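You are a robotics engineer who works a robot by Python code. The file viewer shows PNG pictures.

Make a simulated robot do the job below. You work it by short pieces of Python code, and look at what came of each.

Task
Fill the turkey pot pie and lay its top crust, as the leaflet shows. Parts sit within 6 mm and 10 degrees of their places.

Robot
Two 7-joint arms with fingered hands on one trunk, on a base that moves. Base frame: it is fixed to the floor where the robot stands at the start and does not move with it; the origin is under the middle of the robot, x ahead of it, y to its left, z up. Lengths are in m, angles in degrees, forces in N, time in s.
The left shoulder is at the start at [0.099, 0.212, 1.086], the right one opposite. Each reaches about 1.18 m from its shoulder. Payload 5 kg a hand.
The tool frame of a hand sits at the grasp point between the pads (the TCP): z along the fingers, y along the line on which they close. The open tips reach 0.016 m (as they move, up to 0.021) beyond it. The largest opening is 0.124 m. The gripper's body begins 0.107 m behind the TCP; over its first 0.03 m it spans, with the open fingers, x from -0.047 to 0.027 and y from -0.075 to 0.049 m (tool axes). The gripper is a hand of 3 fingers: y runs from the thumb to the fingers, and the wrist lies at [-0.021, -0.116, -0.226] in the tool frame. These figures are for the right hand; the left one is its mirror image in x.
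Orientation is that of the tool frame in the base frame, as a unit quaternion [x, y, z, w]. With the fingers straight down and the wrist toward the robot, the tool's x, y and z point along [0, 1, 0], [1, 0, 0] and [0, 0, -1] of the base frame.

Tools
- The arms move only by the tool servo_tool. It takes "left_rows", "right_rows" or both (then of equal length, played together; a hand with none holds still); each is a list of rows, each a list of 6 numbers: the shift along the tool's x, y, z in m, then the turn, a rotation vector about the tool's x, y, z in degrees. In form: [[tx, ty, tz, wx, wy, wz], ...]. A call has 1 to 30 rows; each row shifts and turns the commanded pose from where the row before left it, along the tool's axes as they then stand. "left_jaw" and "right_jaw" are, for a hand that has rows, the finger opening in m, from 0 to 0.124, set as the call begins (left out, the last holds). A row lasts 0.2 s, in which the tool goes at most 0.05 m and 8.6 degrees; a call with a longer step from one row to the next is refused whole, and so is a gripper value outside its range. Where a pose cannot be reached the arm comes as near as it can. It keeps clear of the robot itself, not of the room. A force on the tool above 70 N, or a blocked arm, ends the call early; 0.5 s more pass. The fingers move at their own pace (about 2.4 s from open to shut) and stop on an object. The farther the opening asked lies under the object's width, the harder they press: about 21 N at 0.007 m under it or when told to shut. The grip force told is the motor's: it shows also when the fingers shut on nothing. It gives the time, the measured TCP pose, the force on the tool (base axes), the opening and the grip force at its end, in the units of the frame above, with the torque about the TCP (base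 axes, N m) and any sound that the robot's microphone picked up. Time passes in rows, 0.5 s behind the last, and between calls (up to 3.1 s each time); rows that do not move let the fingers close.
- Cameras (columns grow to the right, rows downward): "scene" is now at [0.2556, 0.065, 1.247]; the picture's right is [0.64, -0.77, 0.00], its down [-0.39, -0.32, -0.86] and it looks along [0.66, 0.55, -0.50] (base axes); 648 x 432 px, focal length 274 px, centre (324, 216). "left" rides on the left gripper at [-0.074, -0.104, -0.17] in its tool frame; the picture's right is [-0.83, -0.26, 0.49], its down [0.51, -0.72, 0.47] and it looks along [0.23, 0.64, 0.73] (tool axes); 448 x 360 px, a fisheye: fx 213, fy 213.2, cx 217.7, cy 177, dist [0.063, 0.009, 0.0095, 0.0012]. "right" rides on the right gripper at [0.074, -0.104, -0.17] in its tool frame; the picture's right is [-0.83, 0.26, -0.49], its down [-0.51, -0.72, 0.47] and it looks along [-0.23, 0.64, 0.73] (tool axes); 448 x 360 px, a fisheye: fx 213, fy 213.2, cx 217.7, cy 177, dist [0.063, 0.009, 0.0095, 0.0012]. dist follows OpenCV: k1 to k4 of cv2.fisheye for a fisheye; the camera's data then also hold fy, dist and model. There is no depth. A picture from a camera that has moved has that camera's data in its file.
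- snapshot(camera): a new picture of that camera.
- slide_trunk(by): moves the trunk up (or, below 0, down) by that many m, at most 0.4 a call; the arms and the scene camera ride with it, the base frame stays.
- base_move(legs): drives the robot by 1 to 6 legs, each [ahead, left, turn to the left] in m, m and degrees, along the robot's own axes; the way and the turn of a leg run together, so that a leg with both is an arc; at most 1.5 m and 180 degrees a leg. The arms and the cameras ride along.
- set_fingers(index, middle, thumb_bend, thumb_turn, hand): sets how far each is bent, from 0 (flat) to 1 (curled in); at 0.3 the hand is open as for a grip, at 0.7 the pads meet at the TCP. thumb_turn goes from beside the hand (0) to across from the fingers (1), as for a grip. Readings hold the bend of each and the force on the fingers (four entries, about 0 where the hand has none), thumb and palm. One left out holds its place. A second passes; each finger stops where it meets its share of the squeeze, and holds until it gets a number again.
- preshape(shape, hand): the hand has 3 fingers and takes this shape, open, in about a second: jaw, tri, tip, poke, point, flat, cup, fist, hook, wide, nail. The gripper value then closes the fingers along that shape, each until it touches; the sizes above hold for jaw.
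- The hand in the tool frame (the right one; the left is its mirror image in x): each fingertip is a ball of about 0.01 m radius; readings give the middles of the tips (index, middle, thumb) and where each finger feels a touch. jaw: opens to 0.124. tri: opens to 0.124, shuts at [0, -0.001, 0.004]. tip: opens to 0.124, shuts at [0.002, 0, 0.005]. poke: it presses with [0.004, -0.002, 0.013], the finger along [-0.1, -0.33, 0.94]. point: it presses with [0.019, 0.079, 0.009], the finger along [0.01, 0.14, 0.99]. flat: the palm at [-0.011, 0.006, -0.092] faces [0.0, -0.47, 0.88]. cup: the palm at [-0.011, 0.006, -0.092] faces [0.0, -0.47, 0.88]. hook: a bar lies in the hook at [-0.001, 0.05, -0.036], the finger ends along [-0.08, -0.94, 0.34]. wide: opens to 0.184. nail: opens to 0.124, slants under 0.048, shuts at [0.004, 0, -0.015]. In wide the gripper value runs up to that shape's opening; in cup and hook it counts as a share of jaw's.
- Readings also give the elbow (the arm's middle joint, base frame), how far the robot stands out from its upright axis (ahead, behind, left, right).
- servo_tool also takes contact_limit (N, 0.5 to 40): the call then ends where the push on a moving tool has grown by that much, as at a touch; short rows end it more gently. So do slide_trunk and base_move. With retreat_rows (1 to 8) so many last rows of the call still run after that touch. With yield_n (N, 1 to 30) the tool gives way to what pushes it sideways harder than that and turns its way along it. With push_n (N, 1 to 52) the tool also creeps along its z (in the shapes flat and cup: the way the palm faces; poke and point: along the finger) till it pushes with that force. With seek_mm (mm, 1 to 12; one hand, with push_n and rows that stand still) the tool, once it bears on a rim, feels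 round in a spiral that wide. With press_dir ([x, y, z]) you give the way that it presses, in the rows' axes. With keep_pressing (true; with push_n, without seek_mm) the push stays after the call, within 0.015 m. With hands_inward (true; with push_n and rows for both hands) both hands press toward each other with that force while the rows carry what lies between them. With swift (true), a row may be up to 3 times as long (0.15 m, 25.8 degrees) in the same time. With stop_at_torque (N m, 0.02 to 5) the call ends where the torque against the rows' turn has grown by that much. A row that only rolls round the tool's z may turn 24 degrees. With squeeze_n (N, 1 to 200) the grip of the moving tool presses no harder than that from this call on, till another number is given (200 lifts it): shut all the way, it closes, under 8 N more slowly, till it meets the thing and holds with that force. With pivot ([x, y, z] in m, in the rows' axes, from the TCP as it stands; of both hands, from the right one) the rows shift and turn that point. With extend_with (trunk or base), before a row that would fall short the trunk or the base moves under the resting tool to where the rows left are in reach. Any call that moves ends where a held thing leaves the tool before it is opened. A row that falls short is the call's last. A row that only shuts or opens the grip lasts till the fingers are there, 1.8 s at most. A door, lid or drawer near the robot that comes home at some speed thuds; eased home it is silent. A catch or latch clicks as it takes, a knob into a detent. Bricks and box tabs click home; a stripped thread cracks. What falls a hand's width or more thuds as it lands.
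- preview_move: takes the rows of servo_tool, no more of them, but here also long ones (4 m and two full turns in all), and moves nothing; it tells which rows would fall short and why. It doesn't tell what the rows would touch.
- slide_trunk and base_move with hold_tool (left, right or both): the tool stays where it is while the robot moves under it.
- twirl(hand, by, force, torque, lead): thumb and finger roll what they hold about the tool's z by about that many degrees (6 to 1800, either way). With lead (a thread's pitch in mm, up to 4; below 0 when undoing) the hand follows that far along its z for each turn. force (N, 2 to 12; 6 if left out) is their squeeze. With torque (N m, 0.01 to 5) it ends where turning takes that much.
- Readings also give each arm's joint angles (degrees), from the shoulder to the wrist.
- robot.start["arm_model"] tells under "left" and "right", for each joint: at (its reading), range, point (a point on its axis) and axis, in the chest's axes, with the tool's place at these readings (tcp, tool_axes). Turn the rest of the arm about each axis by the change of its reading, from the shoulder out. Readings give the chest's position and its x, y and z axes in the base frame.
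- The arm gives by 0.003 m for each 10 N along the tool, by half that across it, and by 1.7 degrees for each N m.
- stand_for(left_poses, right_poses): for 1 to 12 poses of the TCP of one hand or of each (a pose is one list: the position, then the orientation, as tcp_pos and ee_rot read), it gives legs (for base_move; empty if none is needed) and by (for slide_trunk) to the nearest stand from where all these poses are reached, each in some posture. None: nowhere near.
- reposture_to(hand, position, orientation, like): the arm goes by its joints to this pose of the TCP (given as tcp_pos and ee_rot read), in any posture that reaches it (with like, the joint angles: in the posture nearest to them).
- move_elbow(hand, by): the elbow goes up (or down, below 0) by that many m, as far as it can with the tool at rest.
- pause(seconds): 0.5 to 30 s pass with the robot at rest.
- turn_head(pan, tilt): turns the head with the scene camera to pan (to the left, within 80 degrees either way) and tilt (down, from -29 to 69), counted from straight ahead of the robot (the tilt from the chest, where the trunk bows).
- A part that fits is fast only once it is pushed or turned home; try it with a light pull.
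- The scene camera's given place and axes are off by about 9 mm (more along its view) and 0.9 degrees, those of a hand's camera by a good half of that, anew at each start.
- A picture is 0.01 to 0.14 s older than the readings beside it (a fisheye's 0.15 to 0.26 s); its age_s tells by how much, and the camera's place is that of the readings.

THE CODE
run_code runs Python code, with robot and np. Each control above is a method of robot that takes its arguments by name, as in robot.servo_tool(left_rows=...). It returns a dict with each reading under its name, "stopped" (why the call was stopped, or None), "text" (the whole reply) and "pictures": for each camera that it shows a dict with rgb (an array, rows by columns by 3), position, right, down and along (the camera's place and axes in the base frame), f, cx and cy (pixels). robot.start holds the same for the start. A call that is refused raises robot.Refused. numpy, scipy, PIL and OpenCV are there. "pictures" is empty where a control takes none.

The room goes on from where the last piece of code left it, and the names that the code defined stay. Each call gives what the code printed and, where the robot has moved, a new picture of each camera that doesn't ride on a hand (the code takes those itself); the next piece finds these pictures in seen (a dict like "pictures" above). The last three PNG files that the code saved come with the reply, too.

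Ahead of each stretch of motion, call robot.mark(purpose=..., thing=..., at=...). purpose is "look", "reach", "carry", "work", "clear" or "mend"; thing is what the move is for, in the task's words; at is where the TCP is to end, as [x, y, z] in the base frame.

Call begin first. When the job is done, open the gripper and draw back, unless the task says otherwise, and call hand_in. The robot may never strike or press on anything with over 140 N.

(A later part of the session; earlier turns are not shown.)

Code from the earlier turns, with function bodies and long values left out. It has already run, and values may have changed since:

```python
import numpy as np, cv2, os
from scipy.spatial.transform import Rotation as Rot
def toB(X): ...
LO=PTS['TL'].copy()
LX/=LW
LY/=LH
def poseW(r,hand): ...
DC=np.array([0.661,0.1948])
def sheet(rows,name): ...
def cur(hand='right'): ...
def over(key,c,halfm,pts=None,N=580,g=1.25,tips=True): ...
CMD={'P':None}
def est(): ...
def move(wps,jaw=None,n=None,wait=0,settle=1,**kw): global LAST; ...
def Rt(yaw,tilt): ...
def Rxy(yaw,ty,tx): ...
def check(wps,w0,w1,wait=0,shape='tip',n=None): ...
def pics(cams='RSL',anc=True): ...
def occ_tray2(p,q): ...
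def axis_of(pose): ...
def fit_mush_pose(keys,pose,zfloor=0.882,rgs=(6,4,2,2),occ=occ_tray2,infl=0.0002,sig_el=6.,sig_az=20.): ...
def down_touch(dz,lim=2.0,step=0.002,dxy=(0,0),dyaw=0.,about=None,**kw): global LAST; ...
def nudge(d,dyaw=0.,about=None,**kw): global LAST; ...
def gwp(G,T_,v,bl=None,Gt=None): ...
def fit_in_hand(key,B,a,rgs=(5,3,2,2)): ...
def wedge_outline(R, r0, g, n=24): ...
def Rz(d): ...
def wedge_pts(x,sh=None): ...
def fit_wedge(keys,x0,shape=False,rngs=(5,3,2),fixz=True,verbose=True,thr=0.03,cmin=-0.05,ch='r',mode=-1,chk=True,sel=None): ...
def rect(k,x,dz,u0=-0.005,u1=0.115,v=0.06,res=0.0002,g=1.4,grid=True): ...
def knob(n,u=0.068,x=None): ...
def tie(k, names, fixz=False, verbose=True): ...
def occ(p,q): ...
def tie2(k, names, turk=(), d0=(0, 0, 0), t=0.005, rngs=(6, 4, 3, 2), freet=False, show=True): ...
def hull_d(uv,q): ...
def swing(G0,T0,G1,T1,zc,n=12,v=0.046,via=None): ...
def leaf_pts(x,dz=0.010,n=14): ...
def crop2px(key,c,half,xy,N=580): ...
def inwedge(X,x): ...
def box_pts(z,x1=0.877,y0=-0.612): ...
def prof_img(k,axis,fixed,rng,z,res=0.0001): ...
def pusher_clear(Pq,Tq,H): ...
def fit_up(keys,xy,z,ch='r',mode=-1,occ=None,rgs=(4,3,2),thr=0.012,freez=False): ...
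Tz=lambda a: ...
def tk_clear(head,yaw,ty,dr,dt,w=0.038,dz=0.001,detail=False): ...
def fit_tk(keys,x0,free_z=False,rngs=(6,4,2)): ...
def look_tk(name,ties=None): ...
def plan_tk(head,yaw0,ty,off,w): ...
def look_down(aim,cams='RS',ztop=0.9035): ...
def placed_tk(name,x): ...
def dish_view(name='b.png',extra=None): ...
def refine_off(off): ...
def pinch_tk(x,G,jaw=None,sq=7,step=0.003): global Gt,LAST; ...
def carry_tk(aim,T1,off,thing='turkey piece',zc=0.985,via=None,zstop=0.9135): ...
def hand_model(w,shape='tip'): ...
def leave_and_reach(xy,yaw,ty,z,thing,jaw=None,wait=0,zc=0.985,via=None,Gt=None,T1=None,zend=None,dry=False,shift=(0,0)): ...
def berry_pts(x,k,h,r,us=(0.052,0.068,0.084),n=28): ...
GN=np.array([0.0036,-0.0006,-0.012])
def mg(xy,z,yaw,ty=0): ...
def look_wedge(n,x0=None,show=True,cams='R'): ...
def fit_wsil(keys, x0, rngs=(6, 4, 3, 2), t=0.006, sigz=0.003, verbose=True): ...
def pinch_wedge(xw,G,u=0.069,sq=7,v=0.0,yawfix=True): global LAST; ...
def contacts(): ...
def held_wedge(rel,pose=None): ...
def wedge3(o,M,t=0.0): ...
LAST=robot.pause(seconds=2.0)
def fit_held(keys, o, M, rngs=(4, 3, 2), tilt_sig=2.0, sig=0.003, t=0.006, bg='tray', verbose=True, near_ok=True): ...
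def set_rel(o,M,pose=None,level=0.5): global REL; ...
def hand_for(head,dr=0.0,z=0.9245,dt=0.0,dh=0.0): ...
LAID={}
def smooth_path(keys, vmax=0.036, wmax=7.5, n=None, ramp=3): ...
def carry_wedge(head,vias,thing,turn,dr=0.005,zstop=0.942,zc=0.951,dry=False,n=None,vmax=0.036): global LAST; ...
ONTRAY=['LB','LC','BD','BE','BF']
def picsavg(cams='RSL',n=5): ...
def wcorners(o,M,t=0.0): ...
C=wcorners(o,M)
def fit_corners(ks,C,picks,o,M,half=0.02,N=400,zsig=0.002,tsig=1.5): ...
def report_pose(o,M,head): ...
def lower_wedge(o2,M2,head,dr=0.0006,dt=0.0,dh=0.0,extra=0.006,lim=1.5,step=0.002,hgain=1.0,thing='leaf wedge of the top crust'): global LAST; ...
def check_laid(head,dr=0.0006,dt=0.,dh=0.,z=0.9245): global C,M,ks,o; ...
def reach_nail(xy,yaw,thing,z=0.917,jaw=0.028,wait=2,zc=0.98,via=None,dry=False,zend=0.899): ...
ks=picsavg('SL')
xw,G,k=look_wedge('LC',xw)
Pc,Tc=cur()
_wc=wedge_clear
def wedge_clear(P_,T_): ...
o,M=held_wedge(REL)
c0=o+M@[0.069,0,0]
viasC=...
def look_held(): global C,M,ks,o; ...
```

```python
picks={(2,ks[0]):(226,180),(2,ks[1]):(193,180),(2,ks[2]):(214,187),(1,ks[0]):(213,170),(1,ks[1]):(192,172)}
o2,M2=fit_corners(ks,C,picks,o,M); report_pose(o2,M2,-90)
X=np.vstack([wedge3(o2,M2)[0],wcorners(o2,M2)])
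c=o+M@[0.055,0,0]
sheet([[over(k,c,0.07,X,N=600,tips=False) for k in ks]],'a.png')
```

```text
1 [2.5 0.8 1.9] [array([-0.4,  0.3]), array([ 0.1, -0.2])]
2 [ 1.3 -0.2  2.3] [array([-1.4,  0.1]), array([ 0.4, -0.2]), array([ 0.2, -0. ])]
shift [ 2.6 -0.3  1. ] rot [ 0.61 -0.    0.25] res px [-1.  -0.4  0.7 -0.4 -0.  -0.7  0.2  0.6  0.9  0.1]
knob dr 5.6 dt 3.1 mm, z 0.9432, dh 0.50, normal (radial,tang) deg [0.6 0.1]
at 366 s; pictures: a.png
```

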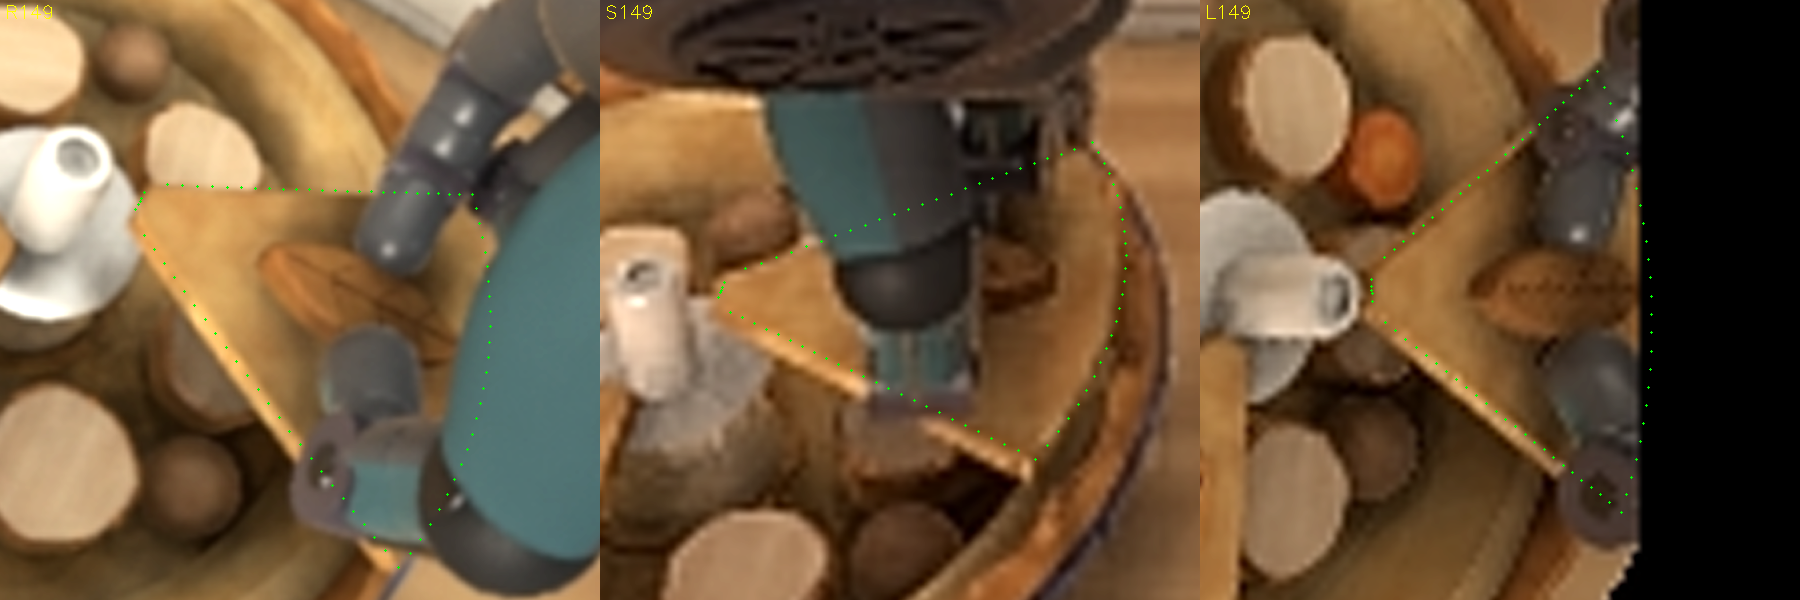

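```python
lower_wedge(o2,M2,-90,dr=0.0008,dt=0.0004,hgain=0.7)
check_laid(-90)
```

```text
dxy [-2.7  4.8] dyaw -0.35 dz 24.7
t 369.4 stop stopped in row 12 (right hand): the force on the tool change P [0.6603 0.1231 0.9241] rd [0.66   0.1214 0.9242] yaw -1.0 F [ 0.5 -0.   0.9] w 0.0162 ff [5.5, 0.0, 0.0, 0.0, 5.3, 0.0] q [123, 19, -101, 114, 52, -85, 101]
    ['right_fingertips: [[0.0065, 0.0171, -0.0153], [-0.0134, -0.0024, -0.0715], [0.0043, -0.0198, -0.017]]', 'right_touch: [[0.0054, 0.0109, -0.014], -, [0.0042, -0.0121, -0.0139]]']
dist 0.037 contact - centre (tool) mm [[-1.1, -6.2, 1.3], [-0.1, 7.7, 3.1]]
sank mm 20.3
R150 [ 0.5 -0.   0.3] (115, 0) | S150 [-0.8  0.2  0. ] (50, 0) | L150 [-1.4  3.6 -0. ] (77, 0) |
at 369 s; pictures: scene, a.png, b.png
```

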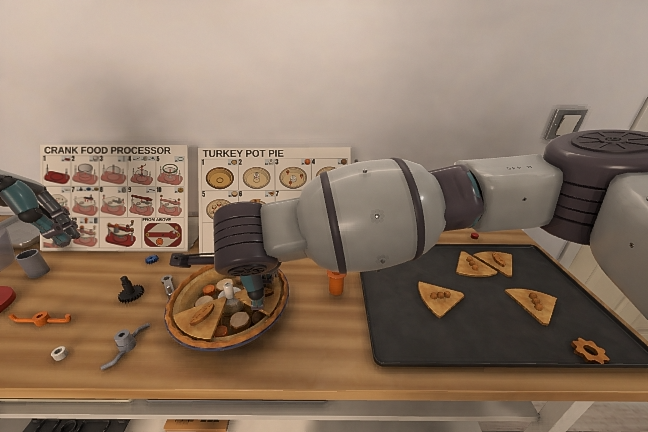

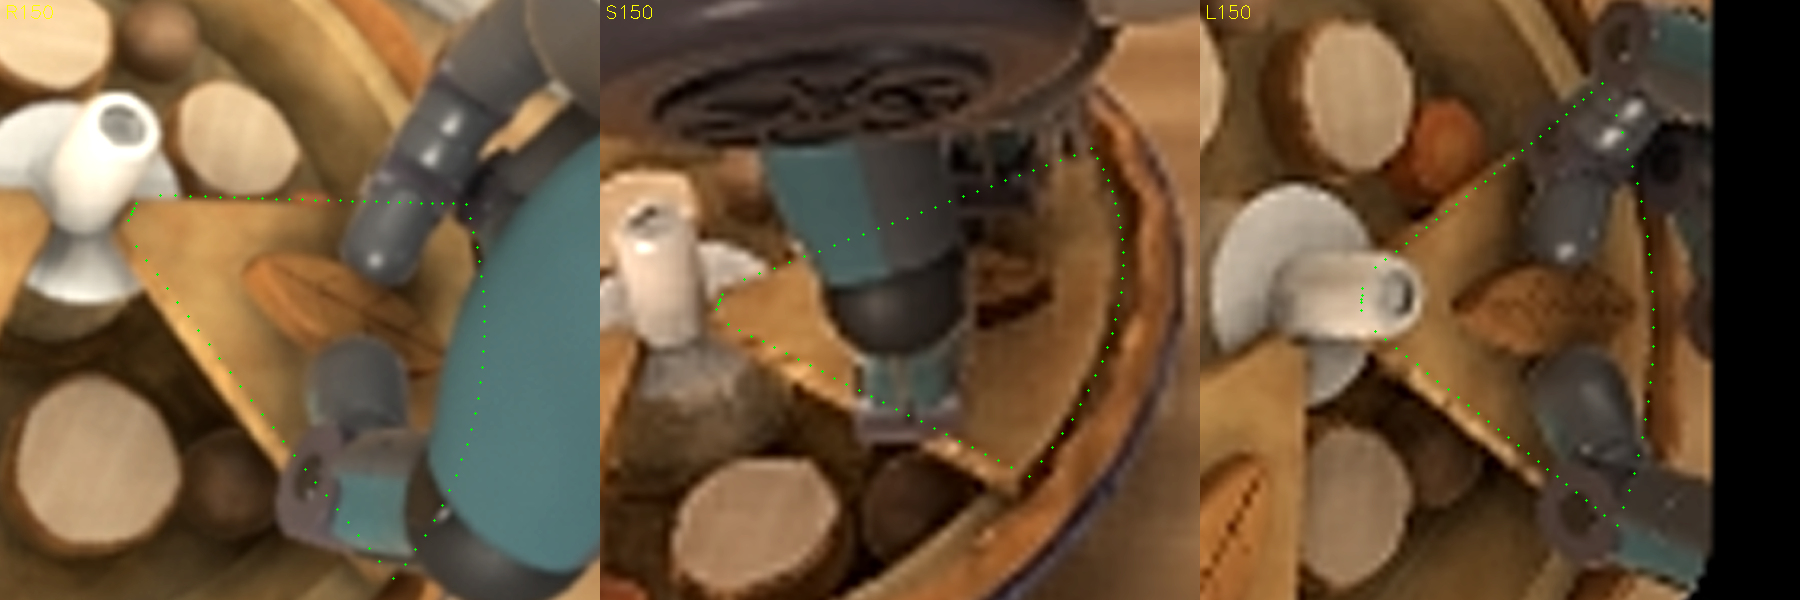

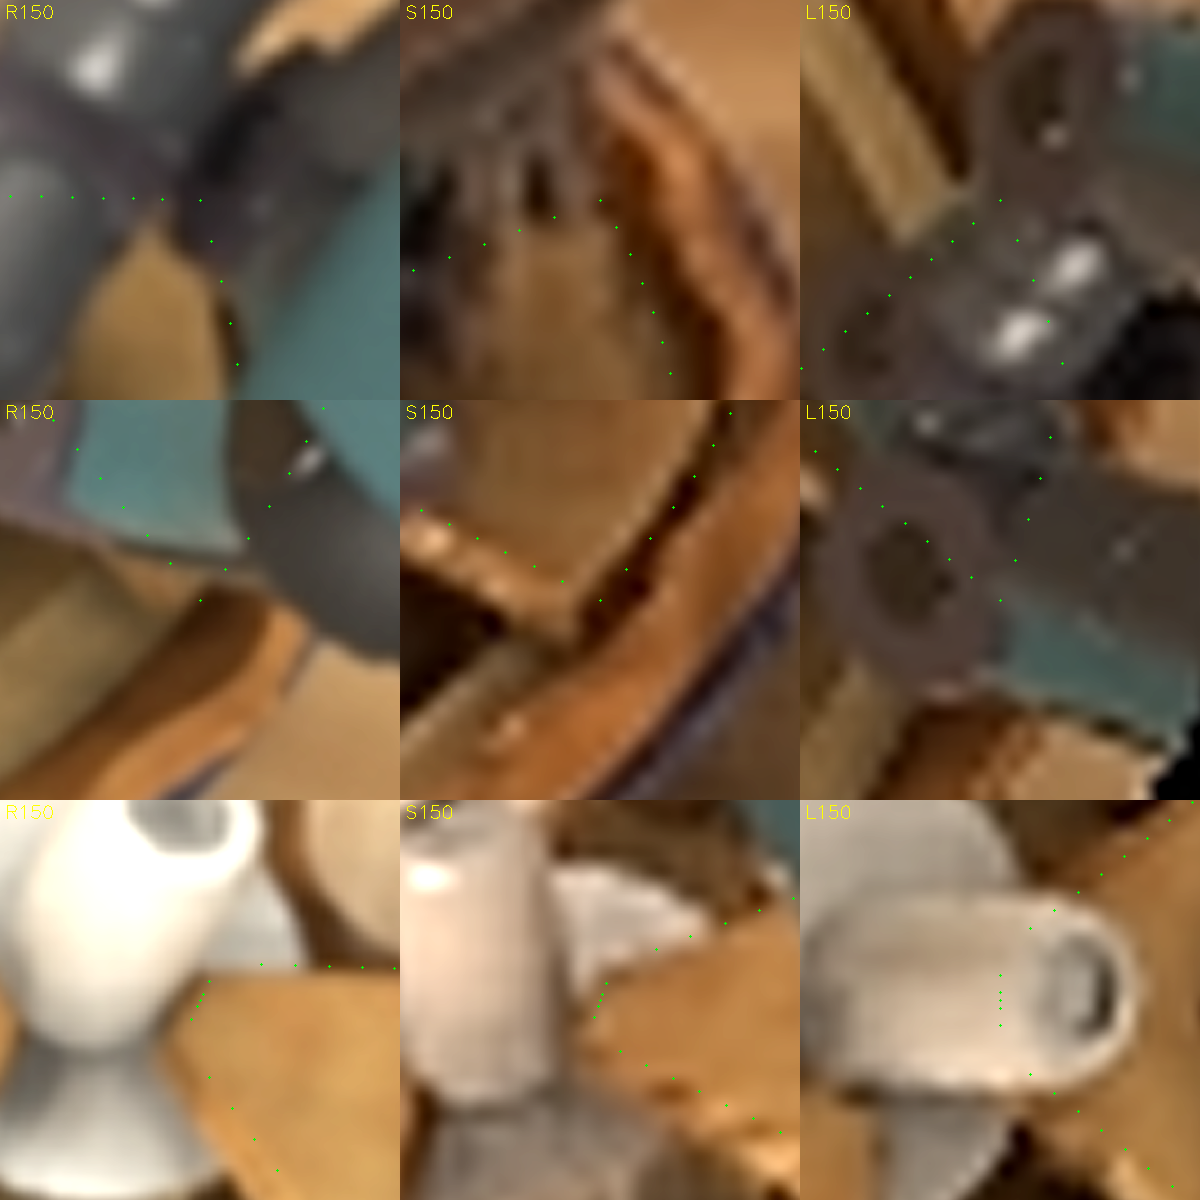

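```python
picks={(2,ks[0]):(190,197),(2,ks[1]):(187,205),(1,ks[0]):(178,197),(1,ks[1]):(172,190)}
o2,M2=fit_corners(ks,C,picks,o,M,zsig=0.0005,tsig=0.3); report_pose(o2,M2,-90)
X=np.vstack([wedge3(o2,M2)[0],wcorners(o2,M2)])
c=o+M@[0.055,0,0]
sheet([[over(k,c,0.07,X,N=600,tips=False) for k in ks]],'a.png')
```

```text
1 [-0.4  3.   1.4] [array([ 0.5, -0.3]), array([-0.1,  0.2])]
2 [-0.4  1.1 -0. ] [array([-0.2,  0.1]), array([ 0.1, -0.1])]
shift [-0.3  1.5 -0.2] rot [-0.1   0.02 -0.54] res px [-0.4 -0.6 -0.  -0.2  0.4  0.2  0.4  0.8]
knob dr -0.9 dt -0.3 mm, z 0.9243, dh -0.54, normal (radial,tang) deg [-0.1  0. ]
at 369 s; pictures: a.png
```

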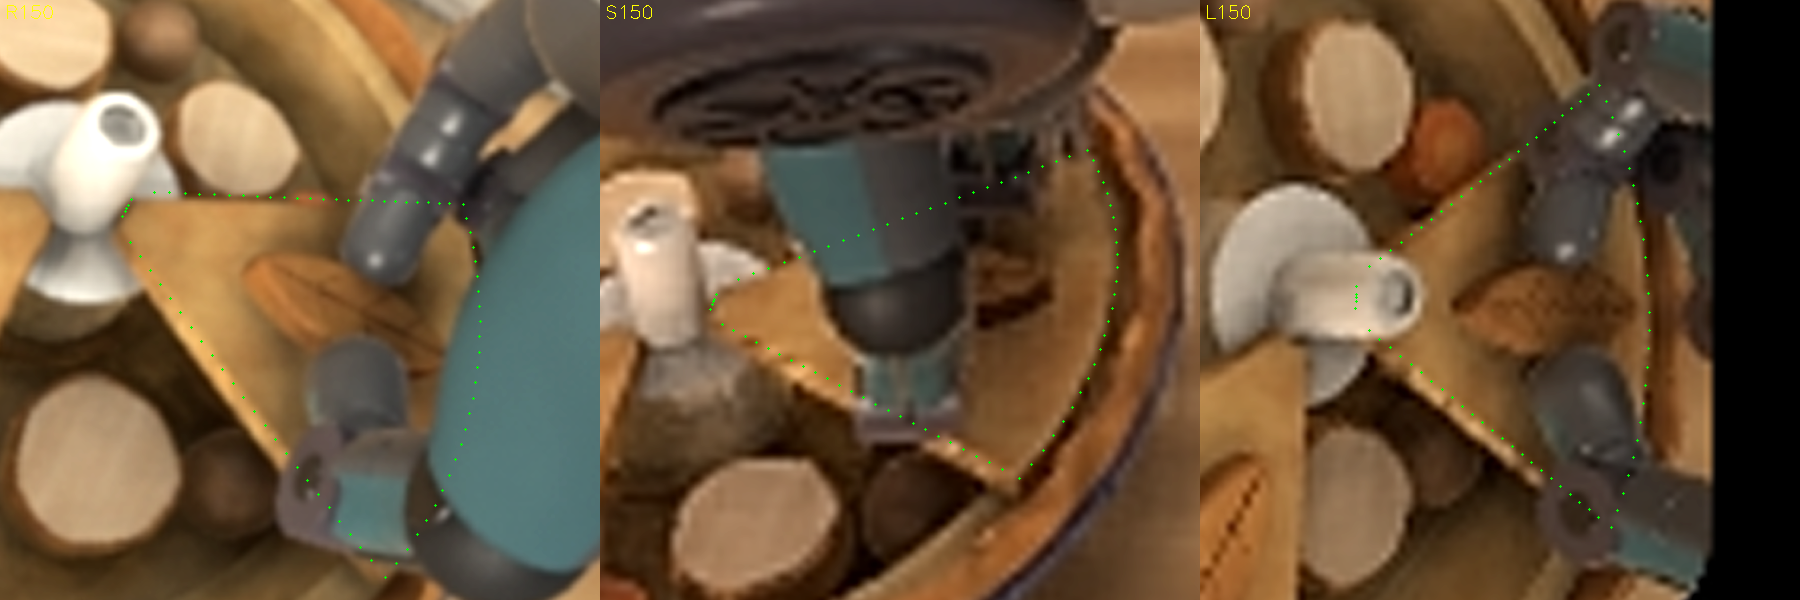

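```python
robot.mark(purpose='carry',thing='leaf wedge of the top crust',at=toB(est()[0]+[0.0006,-0.002,0]).tolist())
nudge([0.0006,-0.0019,0.0003]); 
ks=picsavg(); xl=np.r_[DC+[0,-0.0006],0.9245,-90.]; o,M=xl[:3],Rz(xl[3]); X=np.vstack([wedge3(o,M)[0],wcorners(o,M)])
sheet([[over(k,o+M@[0.055,0,0],0.07,X,N=600,tips=False) for k in ks]],'a.png')
reach_nail(knob('LB',0.069)[:2],89,'leaf wedge of the top crust',via=(0.685,-0.04),zc=0.99,dry=True)
```

```text
t 369.9 stop  P [0.6619 0.1204 0.9237] rd [0.6613 0.1194 0.9243] yaw -1.2 F [-0.5  0.3 -0.4] w 0.016 ff [5.8, 0.0, 0.1, 0.1, 5.7, 0.0] q [123, 19, -101, 114, 52, -85, 100]
    ['right_fingertips: [[0.005, 0.0168, -0.0153], [-0.0134, -0.0024, -0.0715], [0.0026, -0.0205, -0.0171]]', 'right_touch: [[0.0053, 0.0089, -0.0148], -, [0.0038, -0.0126, -0.0141]]']
R151 [-1.5  2.2  0.5] (118, 0) | S151 [-1.2  0.5 -0. ] (49, 0) | L151 [-1.   3.2 -0. ] (76, 0) | 
rows 20 pusher 20.6 funnel 43.4
[[ 0.661  0.124  0.936 -1.135]
 [ 0.661  0.124  0.943 -1.135]
 [ 0.661  0.124  0.949 -1.135]
 [ 0.661  0.124  0.963 -1.135]
 [ 0.662  0.114  0.986  0.234]
 [ 0.669  0.072  0.988  6.609]
 [ 0.675  0.027  0.989 13.204]
 [ 0.683 -0.017  0.989 19.812]
 [ 0.693 -0.061  0.987 26.433]
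 [ 0.704 -0.105  0.985 33.054]
 [ 0.716 -0.148  0.981 39.661]
 [ 0.729 -0.191  0.978 46.267]
 [ 0.741 -0.234  0.974 52.873]
 [ 0.754 -0.278  0.971 59.479]
 [ 0.766 -0.321  0.967 66.085]
 [ 0.779 -0.364  0.964 72.691]
 [ 0.792 -0.408  0.96  79.297]
 [ 0.804 -0.449  0.957 85.612]
 [ 0.81  -0.471  0.944 89.   ]
 [ 0.81  -0.471  0.926 89.   ]
 [ 0.81  -0.471  0.917 89.   ]]
every row is in reach
right fingertips at the last pose, as now bent (base frame): [[0.91, 0.409, 0.923], [0.934, 0.399, 0.979], [0.927, 0.376, 0.925]
at 370 s; pictures: scene, a.png
```

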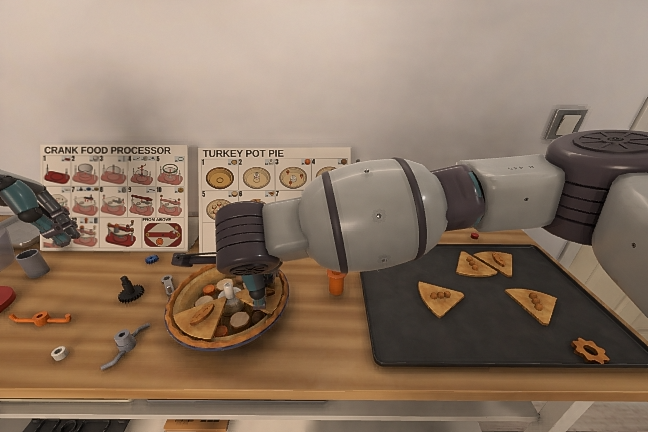

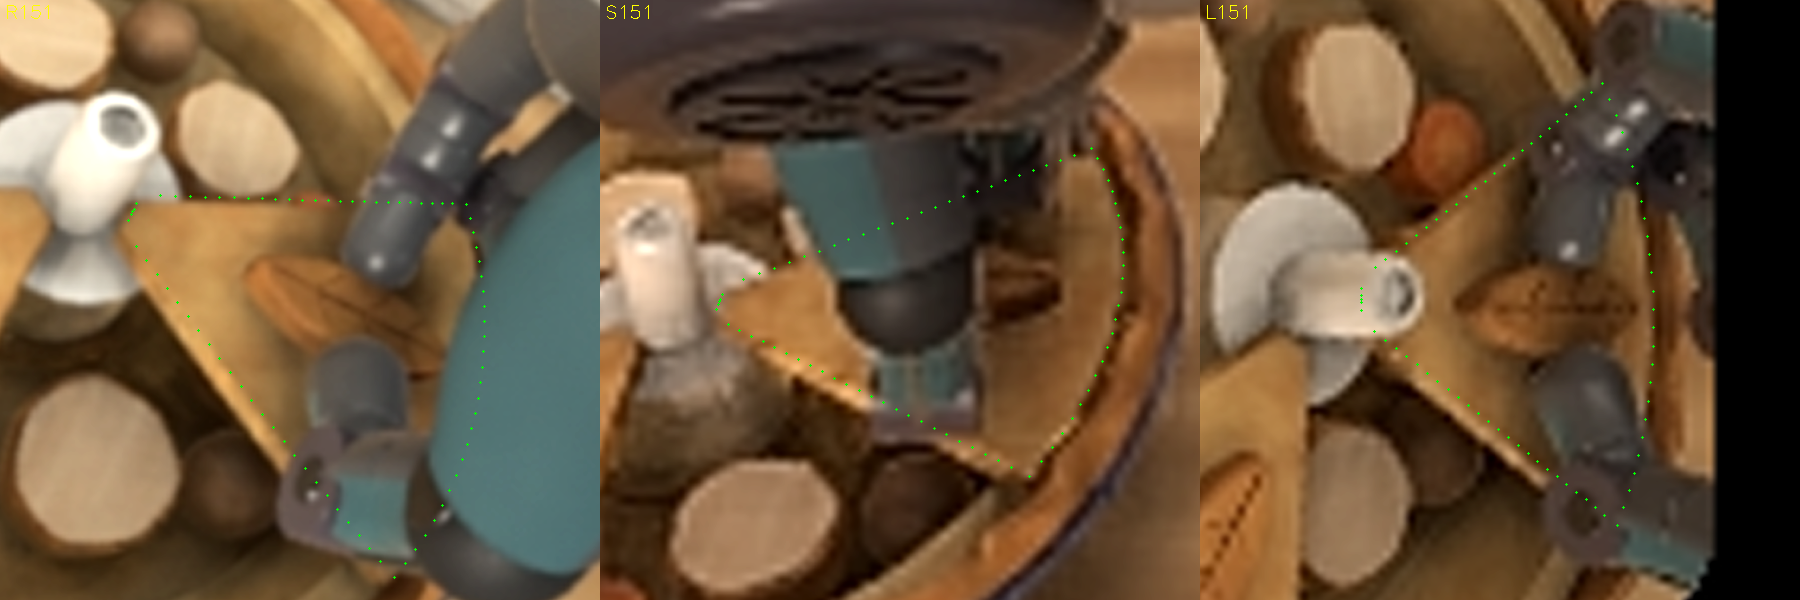

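```python
LAID['LC']=np.r_[DC,0.9245,-90.]
reach_nail(knob('LB',0.069)[:2],89,'leaf wedge of the top crust',via=(0.685,-0.04),zc=0.99)
def laid_view(name='b.png'):
    global ks
    ks=picsavg('SL'); X=np.vstack([wedge3(xl[:3],Rz(xl[3]))[0] for xl in LAID.values()])
    sheet([[over(k_,np.r_[DC,0.92],0.125,X,N=800,tips=False) for k_ in ks]],name)
laid_view()
xw,G,k=look_wedge('LB')
```

```text
rows 20 pusher 20.6 funnel 43.4
rows 23 t 375.7 stop  P [ 0.816  -0.4692  0.9089] rd [ 0.8149 -0.471   0.9076] yaw 89.3 F [0.2 0.  0.3] w 0.0291 ff [0.1, 0.0, 0.0, 0.1, 0.0, 0.1] q [113, 52, -89, 55, 126, -84, -91]
    ['right_fingertips: [[0.0039, 0.0245, -0.0144], [-0.0126, -0.0043, -0.0572], [0.0027, -0.0264, -0.0169]]']
    err mm [2.1 1.6 3.9] deg [-0.26 -0.02  0.28]
S152 [-0.5  0.3  0. ] (94, 0) | L152 [-1.3  3.6 -0. ] (91, 0) | 
wedge [ 0.7407 -0.4707  0.8889 -1.1712] [(56, 0.13)]
G [ 0.8127 -0.4701  0.9245] yaw 89.3 G in wedge (u,v,h) mm [72.   2.1 35.6] yaw - across 0.4
at 376 s; pictures: scene, b.png, a.png
```

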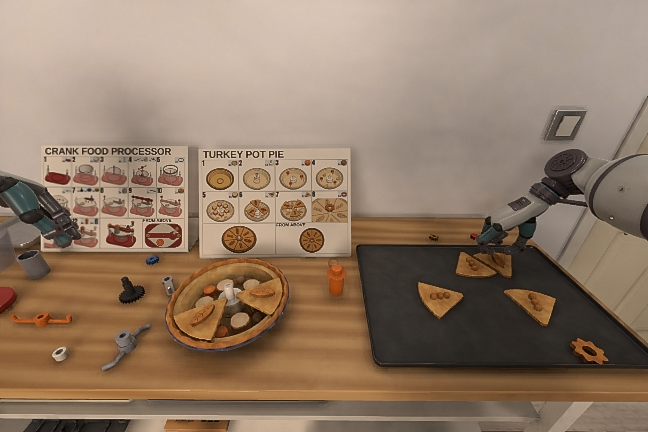

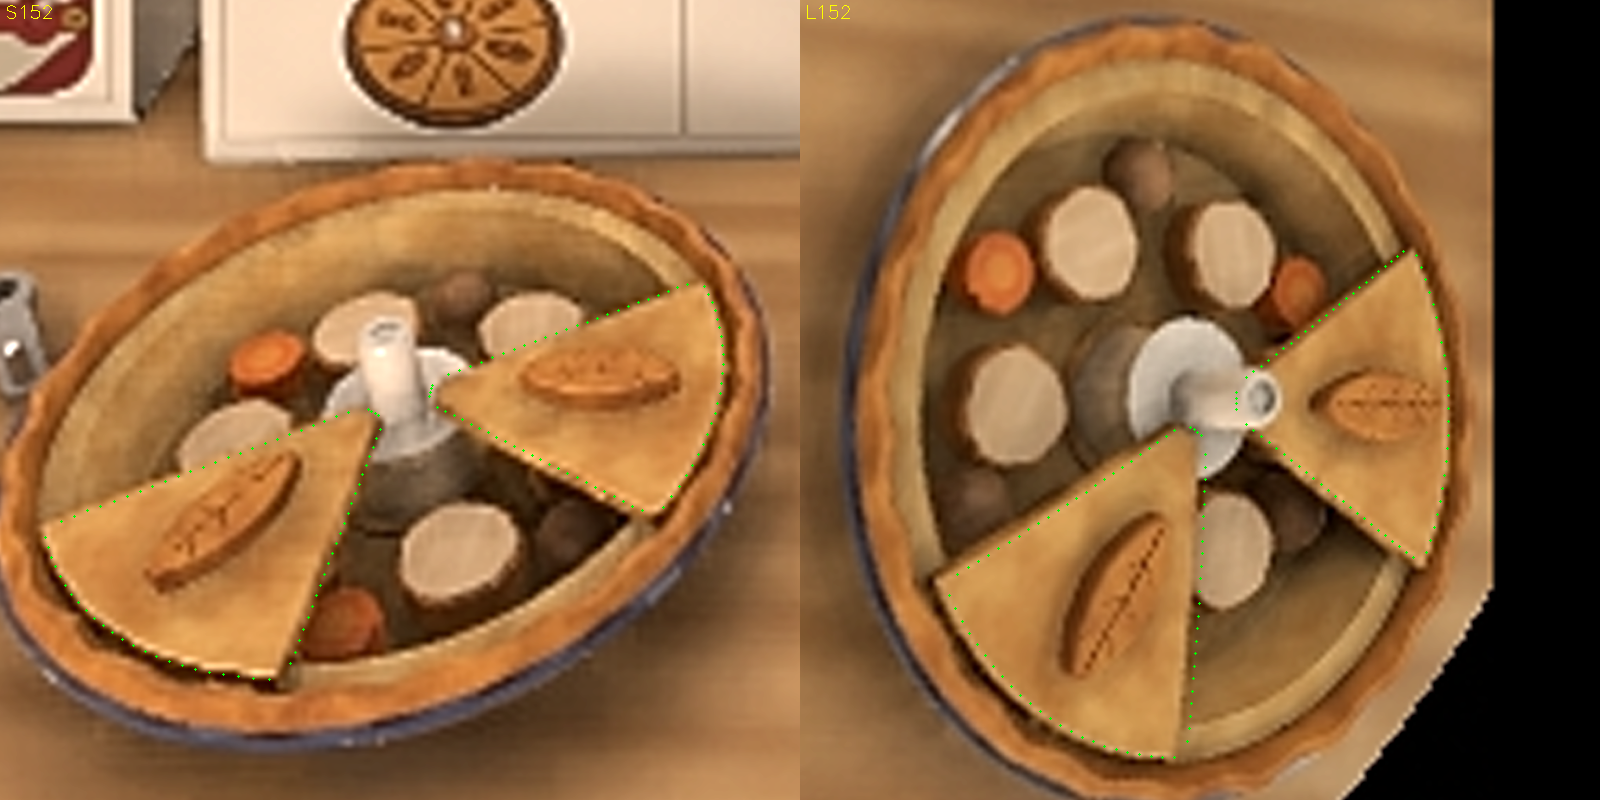

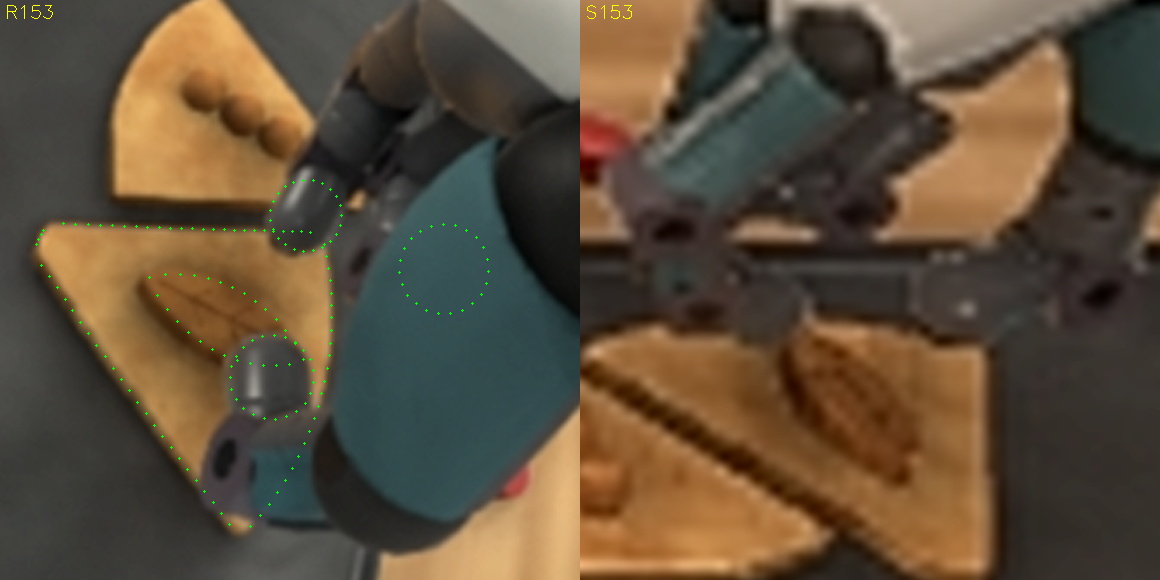

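```python
def relax(f=0.55):
    Pm=0.5*cur()[0]+0.5*poseW(LAST,'right')[0]; e=(Pm-CMD['P'])*f if CMD['P'] is not None else np.zeros(3); e[2]=0; print('relax mm',(e*1000).round(1)); return e
pinch_wedge(xw,G-relax(),v=0.001); contacts()
xw,G,k=look_wedge('LB',xw)
Pc,Tc=cur(); print(Pc.round(4)); set_rel(xw[:3],Rz(xw[3])); print(REL[0].round(4))
```

```text
relax mm [0.8 0.4 0. ]
t 377.7 stop stopped in row 8 (right hand): the force on the tool changed P [ 0.8122 -0.471   0.8871] rd [ 0.8123 -0.4718  0.8866] yaw 88.7 F [0.2 0.  2.1] w 0.0284 ff [1.2, 0.1, 0.0, 0.0, 0.1, 0.0] q [111, 53, -88, 56, 126, -82, -91]
    ['right_fingertips: [[0.0043, 0.0245, -0.0145], [-0.0126, -0.0043, -0.0572], [0.0027, -0.0264, -0.0169]]', 'right_touch: [[0.0093, 0.0175, -0.0055], -, -]']
t 379.5 stop  P [ 0.8127 -0.4706  0.886 ] rd [ 0.8123 -0.4716  0.8859] yaw 88.7 F [ 1.2 -0.8  3.9] w 0.0177 ff [7.8, 0.1, 0.0, 0.0, 6.1, 0.0] q [111, 53, -88, 55, 126, -82, -91]
    ['right_fingertips: [[0.006, 0.0173, -0.0145], [-0.0133, -0.0049, -0.0687], [0.003, -0.0213, -0.0167]]', 'right_touch: [[0.0079, 0.0107, -0.012], -, [0.0035, -0.0123, -0.0146]]']
dist 0.0388 contact - centre (tool) mm [[1.9, -6.6, 2.5], [0.5, 9.0, 2.1]]
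wedge [ 0.7412 -0.4716  0.8883 -1.6597] [(34, 0.33)]
G [ 0.8081 -0.4725  0.9016] yaw 88.7 G in wedge (u,v,h) mm [66.9  1.  13.3] yaw - across 0.4
[ 0.8127 -0.4706  0.886 ]
[ 0.0714 -0.0025 -0.0023]
at 380 s; pictures: scene, a.png
```

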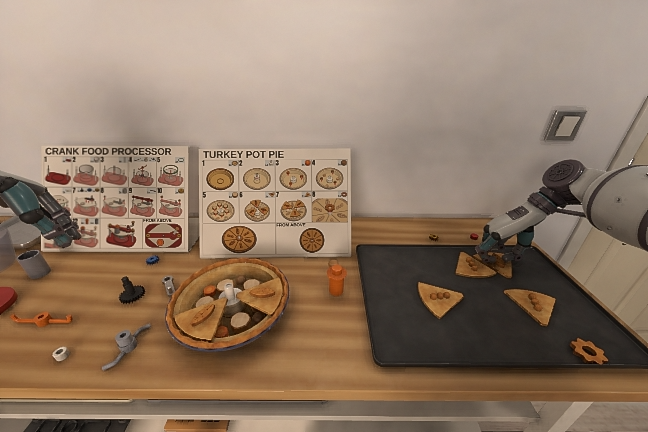

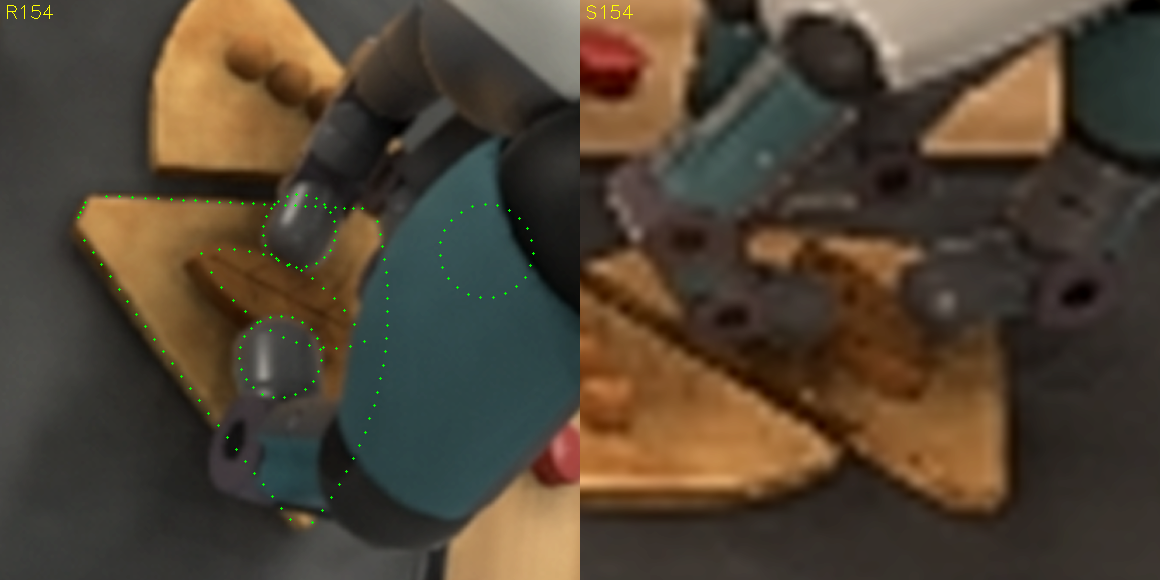

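```python
ONTRAY.remove('LB')
o,M=held_wedge(REL); c0=o+M@[0.069,0,0]; print(c0)
viasB=[(c0[0],c0[1]-0.0005,0.903,0.0),(0.80,-0.43,0.935,0.05),(0.772,-0.22,0.974,0.25),(0.748,-0.05,0.986,0.45),(0.736,0.09,0.979,0.72),(0.727,0.205,0.963,0.97)]
carry_wedge(30,viasB,'leaf wedge of the top crust',31,dr=0.004,zstop=0.947,dry=True,n=27)
```

```text
[ 0.8102 -0.4736  0.8883]
rows 27 max acc 0.43 {'wall': np.float64(9.0), 'stem': np.float64(4.4), 'pusher': np.float64(16.2), 'tray': np.float64(3.2), 'LA': np.float64(46.3), 'LC': np.float64(27.7), 'BD': np.float64(65.0), 'BE': np.float64(18.8), 'BF': np.float64(58.9), 'leaflet': np.float64(44.5), 'trayrim': np.float64(81.2)} hand/pusher 24.4 hand/funnel 43.2
max step 0.035 turn 2.5
every row is in reach
right fingertips at the last pose, as now bent (base frame): [[0.523, 1.002, 0.956], [0.552, 1.005, 1.01], [0.556, 0.982, 0.958]]
at 380 s; pictures: scene
```

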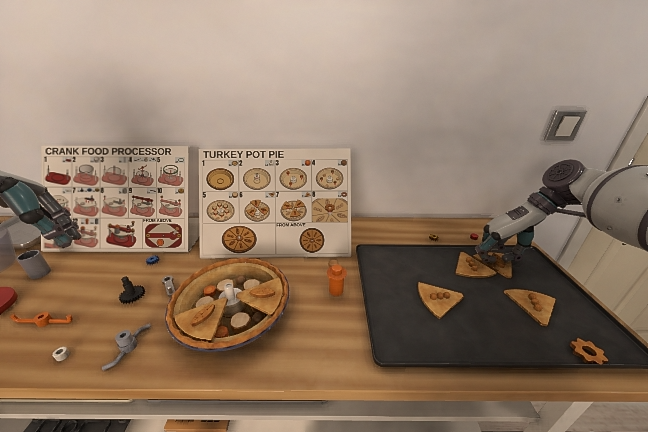

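```python
print(LO,LX,LY,LO+0.42*LX+0.298*LY)
nL=np.cross(LX,LY); nL*=-np.sign(nL[0])
P_,T_=hand_for(30)
for nm,pt in dict(wrist=[-0.021,-0.116,-0.226],cam=[0.074,-0.104,-0.17],body=[-0.047,-0.075,-0.12],body2=[-0.047,0.049,-0.12]).items():
    X=P_+T_@np.array(pt); print(nm,X.round(3),'to leaflet plane',round((X-LO)@nL,3))
```

```text
[0.9887 0.3373 1.144 ] [ 0.0114 -0.9999  0.0021] [-0.5064 -0.0076 -0.8622] [ 0.8426 -0.085   0.8879]
wrist [0.798 0.144 1.149] to leaflet plane 0.169
cam [0.71  0.107 1.093] to leaflet plane 0.216
body [0.8   0.193 1.042] to leaflet plane 0.113
body2 [0.737 0.3   1.042] to leaflet plane 0.166
at 380 s; pictures: none, as the robot has not moved
```

```python
viasB=[(c0[0],c0[1]-0.0005,0.903,0.0),(0.80,-0.43,0.935,0.05),(0.772,-0.22,0.974,0.25),(0.75,-0.05,0.986,0.45),(0.738,0.09,0.98,0.72),(0.729,0.21,0.964,0.97)]
if carry_wedge(30,viasB,'leaf wedge of the top crust',31,dr=0.004,zstop=0.947,n=30):
    look_held(); report_pose(o,M,30); relax()
```

```text
rows 30 max acc 0.37 {'wall': np.float64(9.0), 'stem': np.float64(5.1), 'pusher': np.float64(16.1), 'tray': np.float64(2.9), 'LA': np.float64(46.3), 'LC': np.float64(29.3), 'BD': np.float64(64.9), 'BE': np.float64(18.9), 'BF': np.float64(59.1), 'leaflet': np.float64(43.0), 'trayrim': np.float64(80.0)} hand/pusher 24.4 hand/funnel 47.4
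max step 0.032 turn 2.2
t 381.0 stop stopped in row 6 (right hand): the held thing left the tool; P [ 0.8085 -0.4577  0.914 ] rd [ 0.808  -0.4588  0.9135] yaw 89.1 F [ 0.1 -0.6  0. ] w 0.004 ff [0.0, 0.0, 0.1, 0.1, 0.0, 0.1] q [112, 54, -86, 60, 124, -83, -87]
    ['right_fingertips: [[0.0055, 0.0098, -0.0137], [-0.0137, -0.0041, -0.0569], [0.003, -0.0138, -0.0168]]']
Traceback (most recent call last):
  File "code216", line 2, in <module>
    if carry_wedge(30,viasB,'leaf wedge of the top crust',31,dr=0.004,zstop=0.947,n=30):
       ~~~~~~~~~~~^^^^^^^^^^^^^^^^^^^^^^^^^^^^^^^^^^^^^^^^^^^^^^^^^^^^^^^^^^^^^^^^^^^^^
  File "code188", line 8, in contacts
    print('dist',np.linalg.norm(f[0]-f[2]).round(4),'contact - centre (tool) mm',[None if LAST['right_touch'][i] is None else ((np.array(LAST['right_touch'][i])-f[i])*1000).round(1).tolist() for i in (0,2)])
                                                                                          ~~~~^^^^^^^^^^^^^^^
KeyError: 'right_touch'
at 381 s; pictures: scene
```

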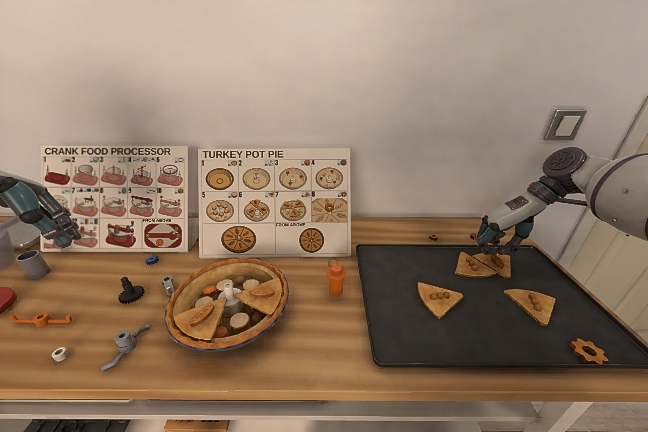

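```python
CMD['P']=None; CMD['T']=None; ONTRAY.append('LB')
print(LAST['text'][:1200])
xw0=xw.copy()
xw,G,k=look_wedge('LB',xw)
```

```text
time: 381.0
left_tcp_pos: [0.3989, 1.2311, 1.0537]
left_ee_rot: [0.284, 0.93, -0.192, 0.133]
left_wrist_force: [-0.4, -0.3, 0.1]
left_ft_torque: [0.02, 0.03, 0.02]
left_grip_width: 0.0036
left_gripper_force: 0.1
left_shape: jaw
left_bend: [0.69, 0.69, 0.69, 1.0]
left_finger forces: [0.1, 0.1, 0.0, 0.0, 0.0, 0.0]
left_fingertips: [[-0.0091, 0.011, 0.0053], [0.0162, 0.0121, 0.006], [-0.0005, -0.0131, 0.0035]]
left_joint angles: [-33.5, 97.6, 68.3, 101.3, 90.8, -66.5, 56.8]
left_elbow: [-0.1518, 1.1633, 1.2428]
right_tcp_pos: [0.9108, 0.4052, 0.9135]
right_ee_rot: [-0.212, 0.977, -0.003, 0.0]
right_wrist_force: [0.3, -0.5, 0.0]
right_ft_torque: [0.01, 0.02, 0.02]
right_grip_width: 0.004
right_gripper_force: 0.0
right_shape: nail
right_bend: [0.75, 0.93, 0.5, 1.0]
right_finger forces: [0.0, 0.0, 0.1, 0.1, 0.0, 0.1]
right_fingertips: [[0.0055, 0.0098, -0.0137], [-0.0137, -0.0041, -0.0569], [0.003, -0.0138, -0.0168]]
right_joint angles: [111.9, 54.0, -85.9, 59.6, 123.9, -83.1, -87.3]
right_elbow: [0.578, 0.119, 1.1747]
right joints allow a turn about the tool's z of: [240.0, -90.0]
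trunk travel left (down, up): [-0.405, 0.158]
robot x, y, heading: [-0.0155, 0.4762, 25.2]
stands out: [0.8
wedge [ 0.7397 -0.47    0.8865 -1.2092] [(48, 0.24)]
G [ 0.8042 -0.4595  0.9292] yaw 89.1 G in wedge (u,v,h) mm [64.3 11.8 42.7] yaw - across 0.3
at 381 s; pictures: a.png
```

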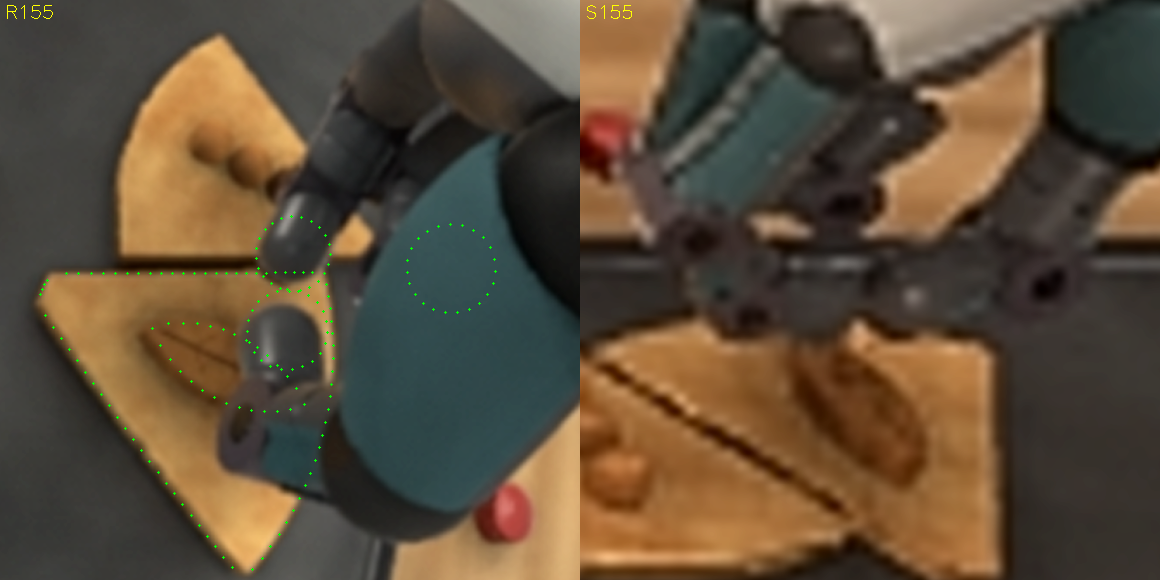

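```python
def Rn(yaw,tx=-3.0,ty=0.0): return Rt(yaw,ty)@Rot.from_euler('x',tx,degrees=True).as_matrix()
def contacts():
    if 'right_touch' not in LAST: print('no touch'); return
    Pc,Tc=cur(); f=np.array(LAST['right_fingertips'])
    print('dist',np.linalg.norm(f[0]-f[2]).round(4),'centre z',[round((Pc+Tc@f[i])[2],4) for i in (0,2)],'contact - centre (x,y tool; down) mm',[None if LAST['right_touch'][i] is None else (np.r_[(np.array(LAST['right_touch'][i])-f[i])[:2],-(Tc@(np.array(LAST['right_touch'][i])-f[i]))[2]]*1000).round(1).tolist() for i in (0,2)])
tgt=xw[:3]+Rz(xw[3])@[0.069,0.001,0]; T1=Rn(xw[3]+90)
robot.mark(purpose='mend',thing='leaf wedge of the top crust',at=toB(np.r_[tgt[:2],0.899]-T1@GN).tolist())
move([gwp(np.r_[tgt[:2],0.914],T1,0.008,Gt=GN)],jaw=0.028)
xw,G,k=look_wedge('LB',xw); relax()
```

```text
rows 4 t 382.0 stop  P [ 0.8143 -0.4664  0.9039] rd [ 0.8128 -0.4673  0.9034] yaw 88.8 F [-0.2 -0.7 -0.1] w 0.0276 ff [0.0, 0.0, 0.0, 0.0, 0.0, 0.0] q [110, 53, -84, 55, 126, -85, -90]
    ['right_fingertips: [[0.0038, 0.0236, -0.0147], [-0.0137, -0.0041, -0.0569], [0.0033, -0.0253, -0.0158]]']
    err mm [1.9 2.9 1.9] deg [-0.26  0.03 -0.03]
wedge [ 0.7402 -0.4687  0.8861 -0.9959] [(42, 0.17)]
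G [ 0.8107 -0.4679  0.9191] yaw 88.8 G in wedge (u,v,h) mm [70.4  2.  33. ] yaw - across -0.2
relax mm [0.7 1.3 0. ]
at 382 s; pictures: scene, a.png
```

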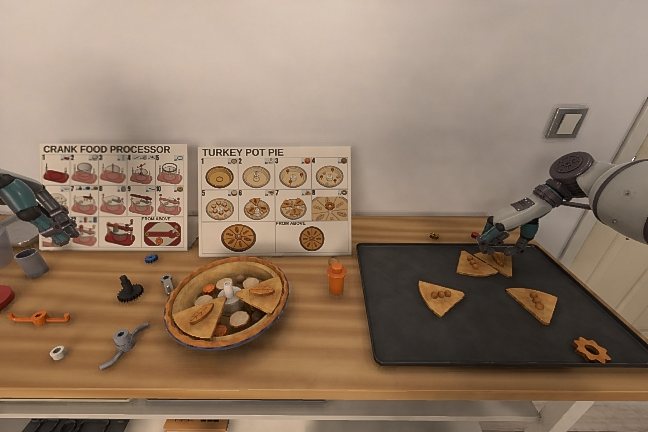

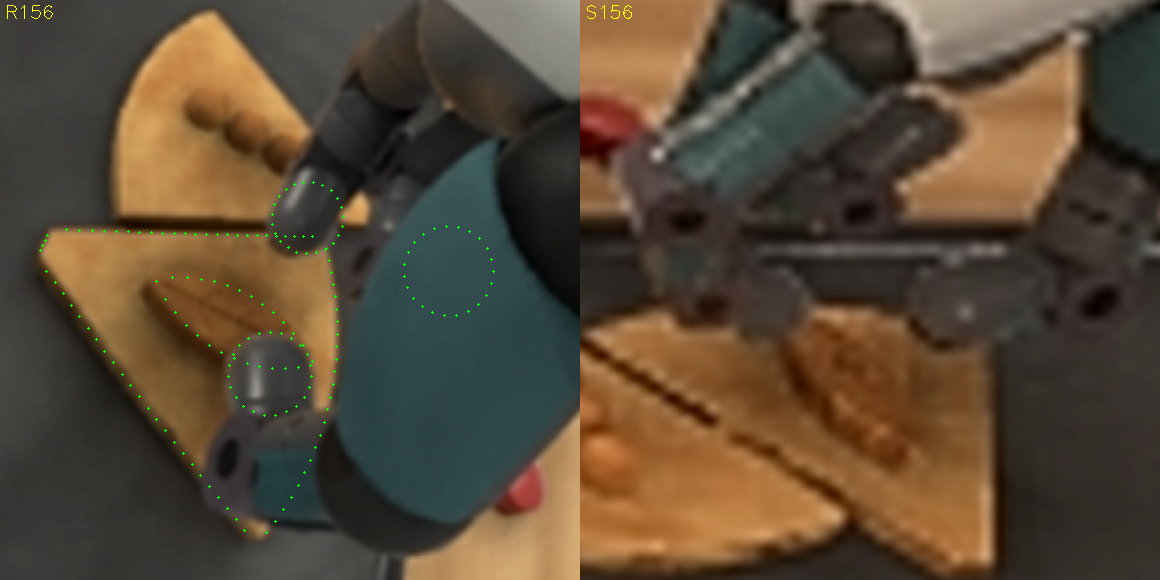

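```python
pinch_wedge(xw,G-relax(0.7),u=0.0695,v=0.001); contacts()
xw,G,k=look_wedge('LB',xw)
Pc,Tc=cur(); print(Pc.round(4)); set_rel(xw[:3],Rz(xw[3])); print(REL[0].round(4))
```

```text
relax mm [0.8 1.7 0. ]
t 383.8 stop stopped in row 6 (right hand): the force on the tool changed P [ 0.8115 -0.4658  0.8859] rd [ 0.8115 -0.4679  0.8859] yaw 88.7 F [-0.8  0.3  0.4] w 0.0283 ff [0.0, 0.0, 0.0, 0.0, 0.5, 0.0] q [109, 53, -83, 55, 126, -84, -91]
    ['right_fingertips: [[0.0038, 0.0236, -0.0147], [-0.0137, -0.0041, -0.0569], [0.0035, -0.025, -0.0172]]', 'right_touch: [-, -, [0.0026, -0.0246, -0.0048]]']
t 385.6 stop  P [ 0.8121 -0.4651  0.8845] rd [ 0.8106 -0.4659  0.8851] yaw 88.8 F [-0.1 -1.1  5. ] w 0.0168 ff [7.2, 0.0, 0.0, 0.0, 7.0, 0.0] q [109, 53, -83, 55, 126, -84, -91]
    ['right_fingertips: [[0.0055, 0.0174, -0.0154], [-0.0122, -0.0037, -0.068], [0.0024, -0.0205, -0.0177]]', 'right_touch: [[0.0074, 0.0091, -0.0122], -, [0.0042, -0.0137, -0.0139]]']
dist 0.0381 centre z [np.float64(0.9007), np.float64(0.9012)] contact - centre (x,y tool; down) mm [[1.9, -8.3, 3.6], [1.8, 6.8, 3.5]]
wedge [ 0.7383 -0.4677  0.886  -0.5138] [(27, 0.27)]
G [ 0.8081 -0.4673  0.9009] yaw 88.8 G in wedge (u,v,h) mm [69.8  1.  14.9] yaw - across -0.7
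[ 0.8121 -0.4651  0.8845]
[ 0.0737 -0.0042 -0.0017]
at 386 s; pictures: scene, a.png
```

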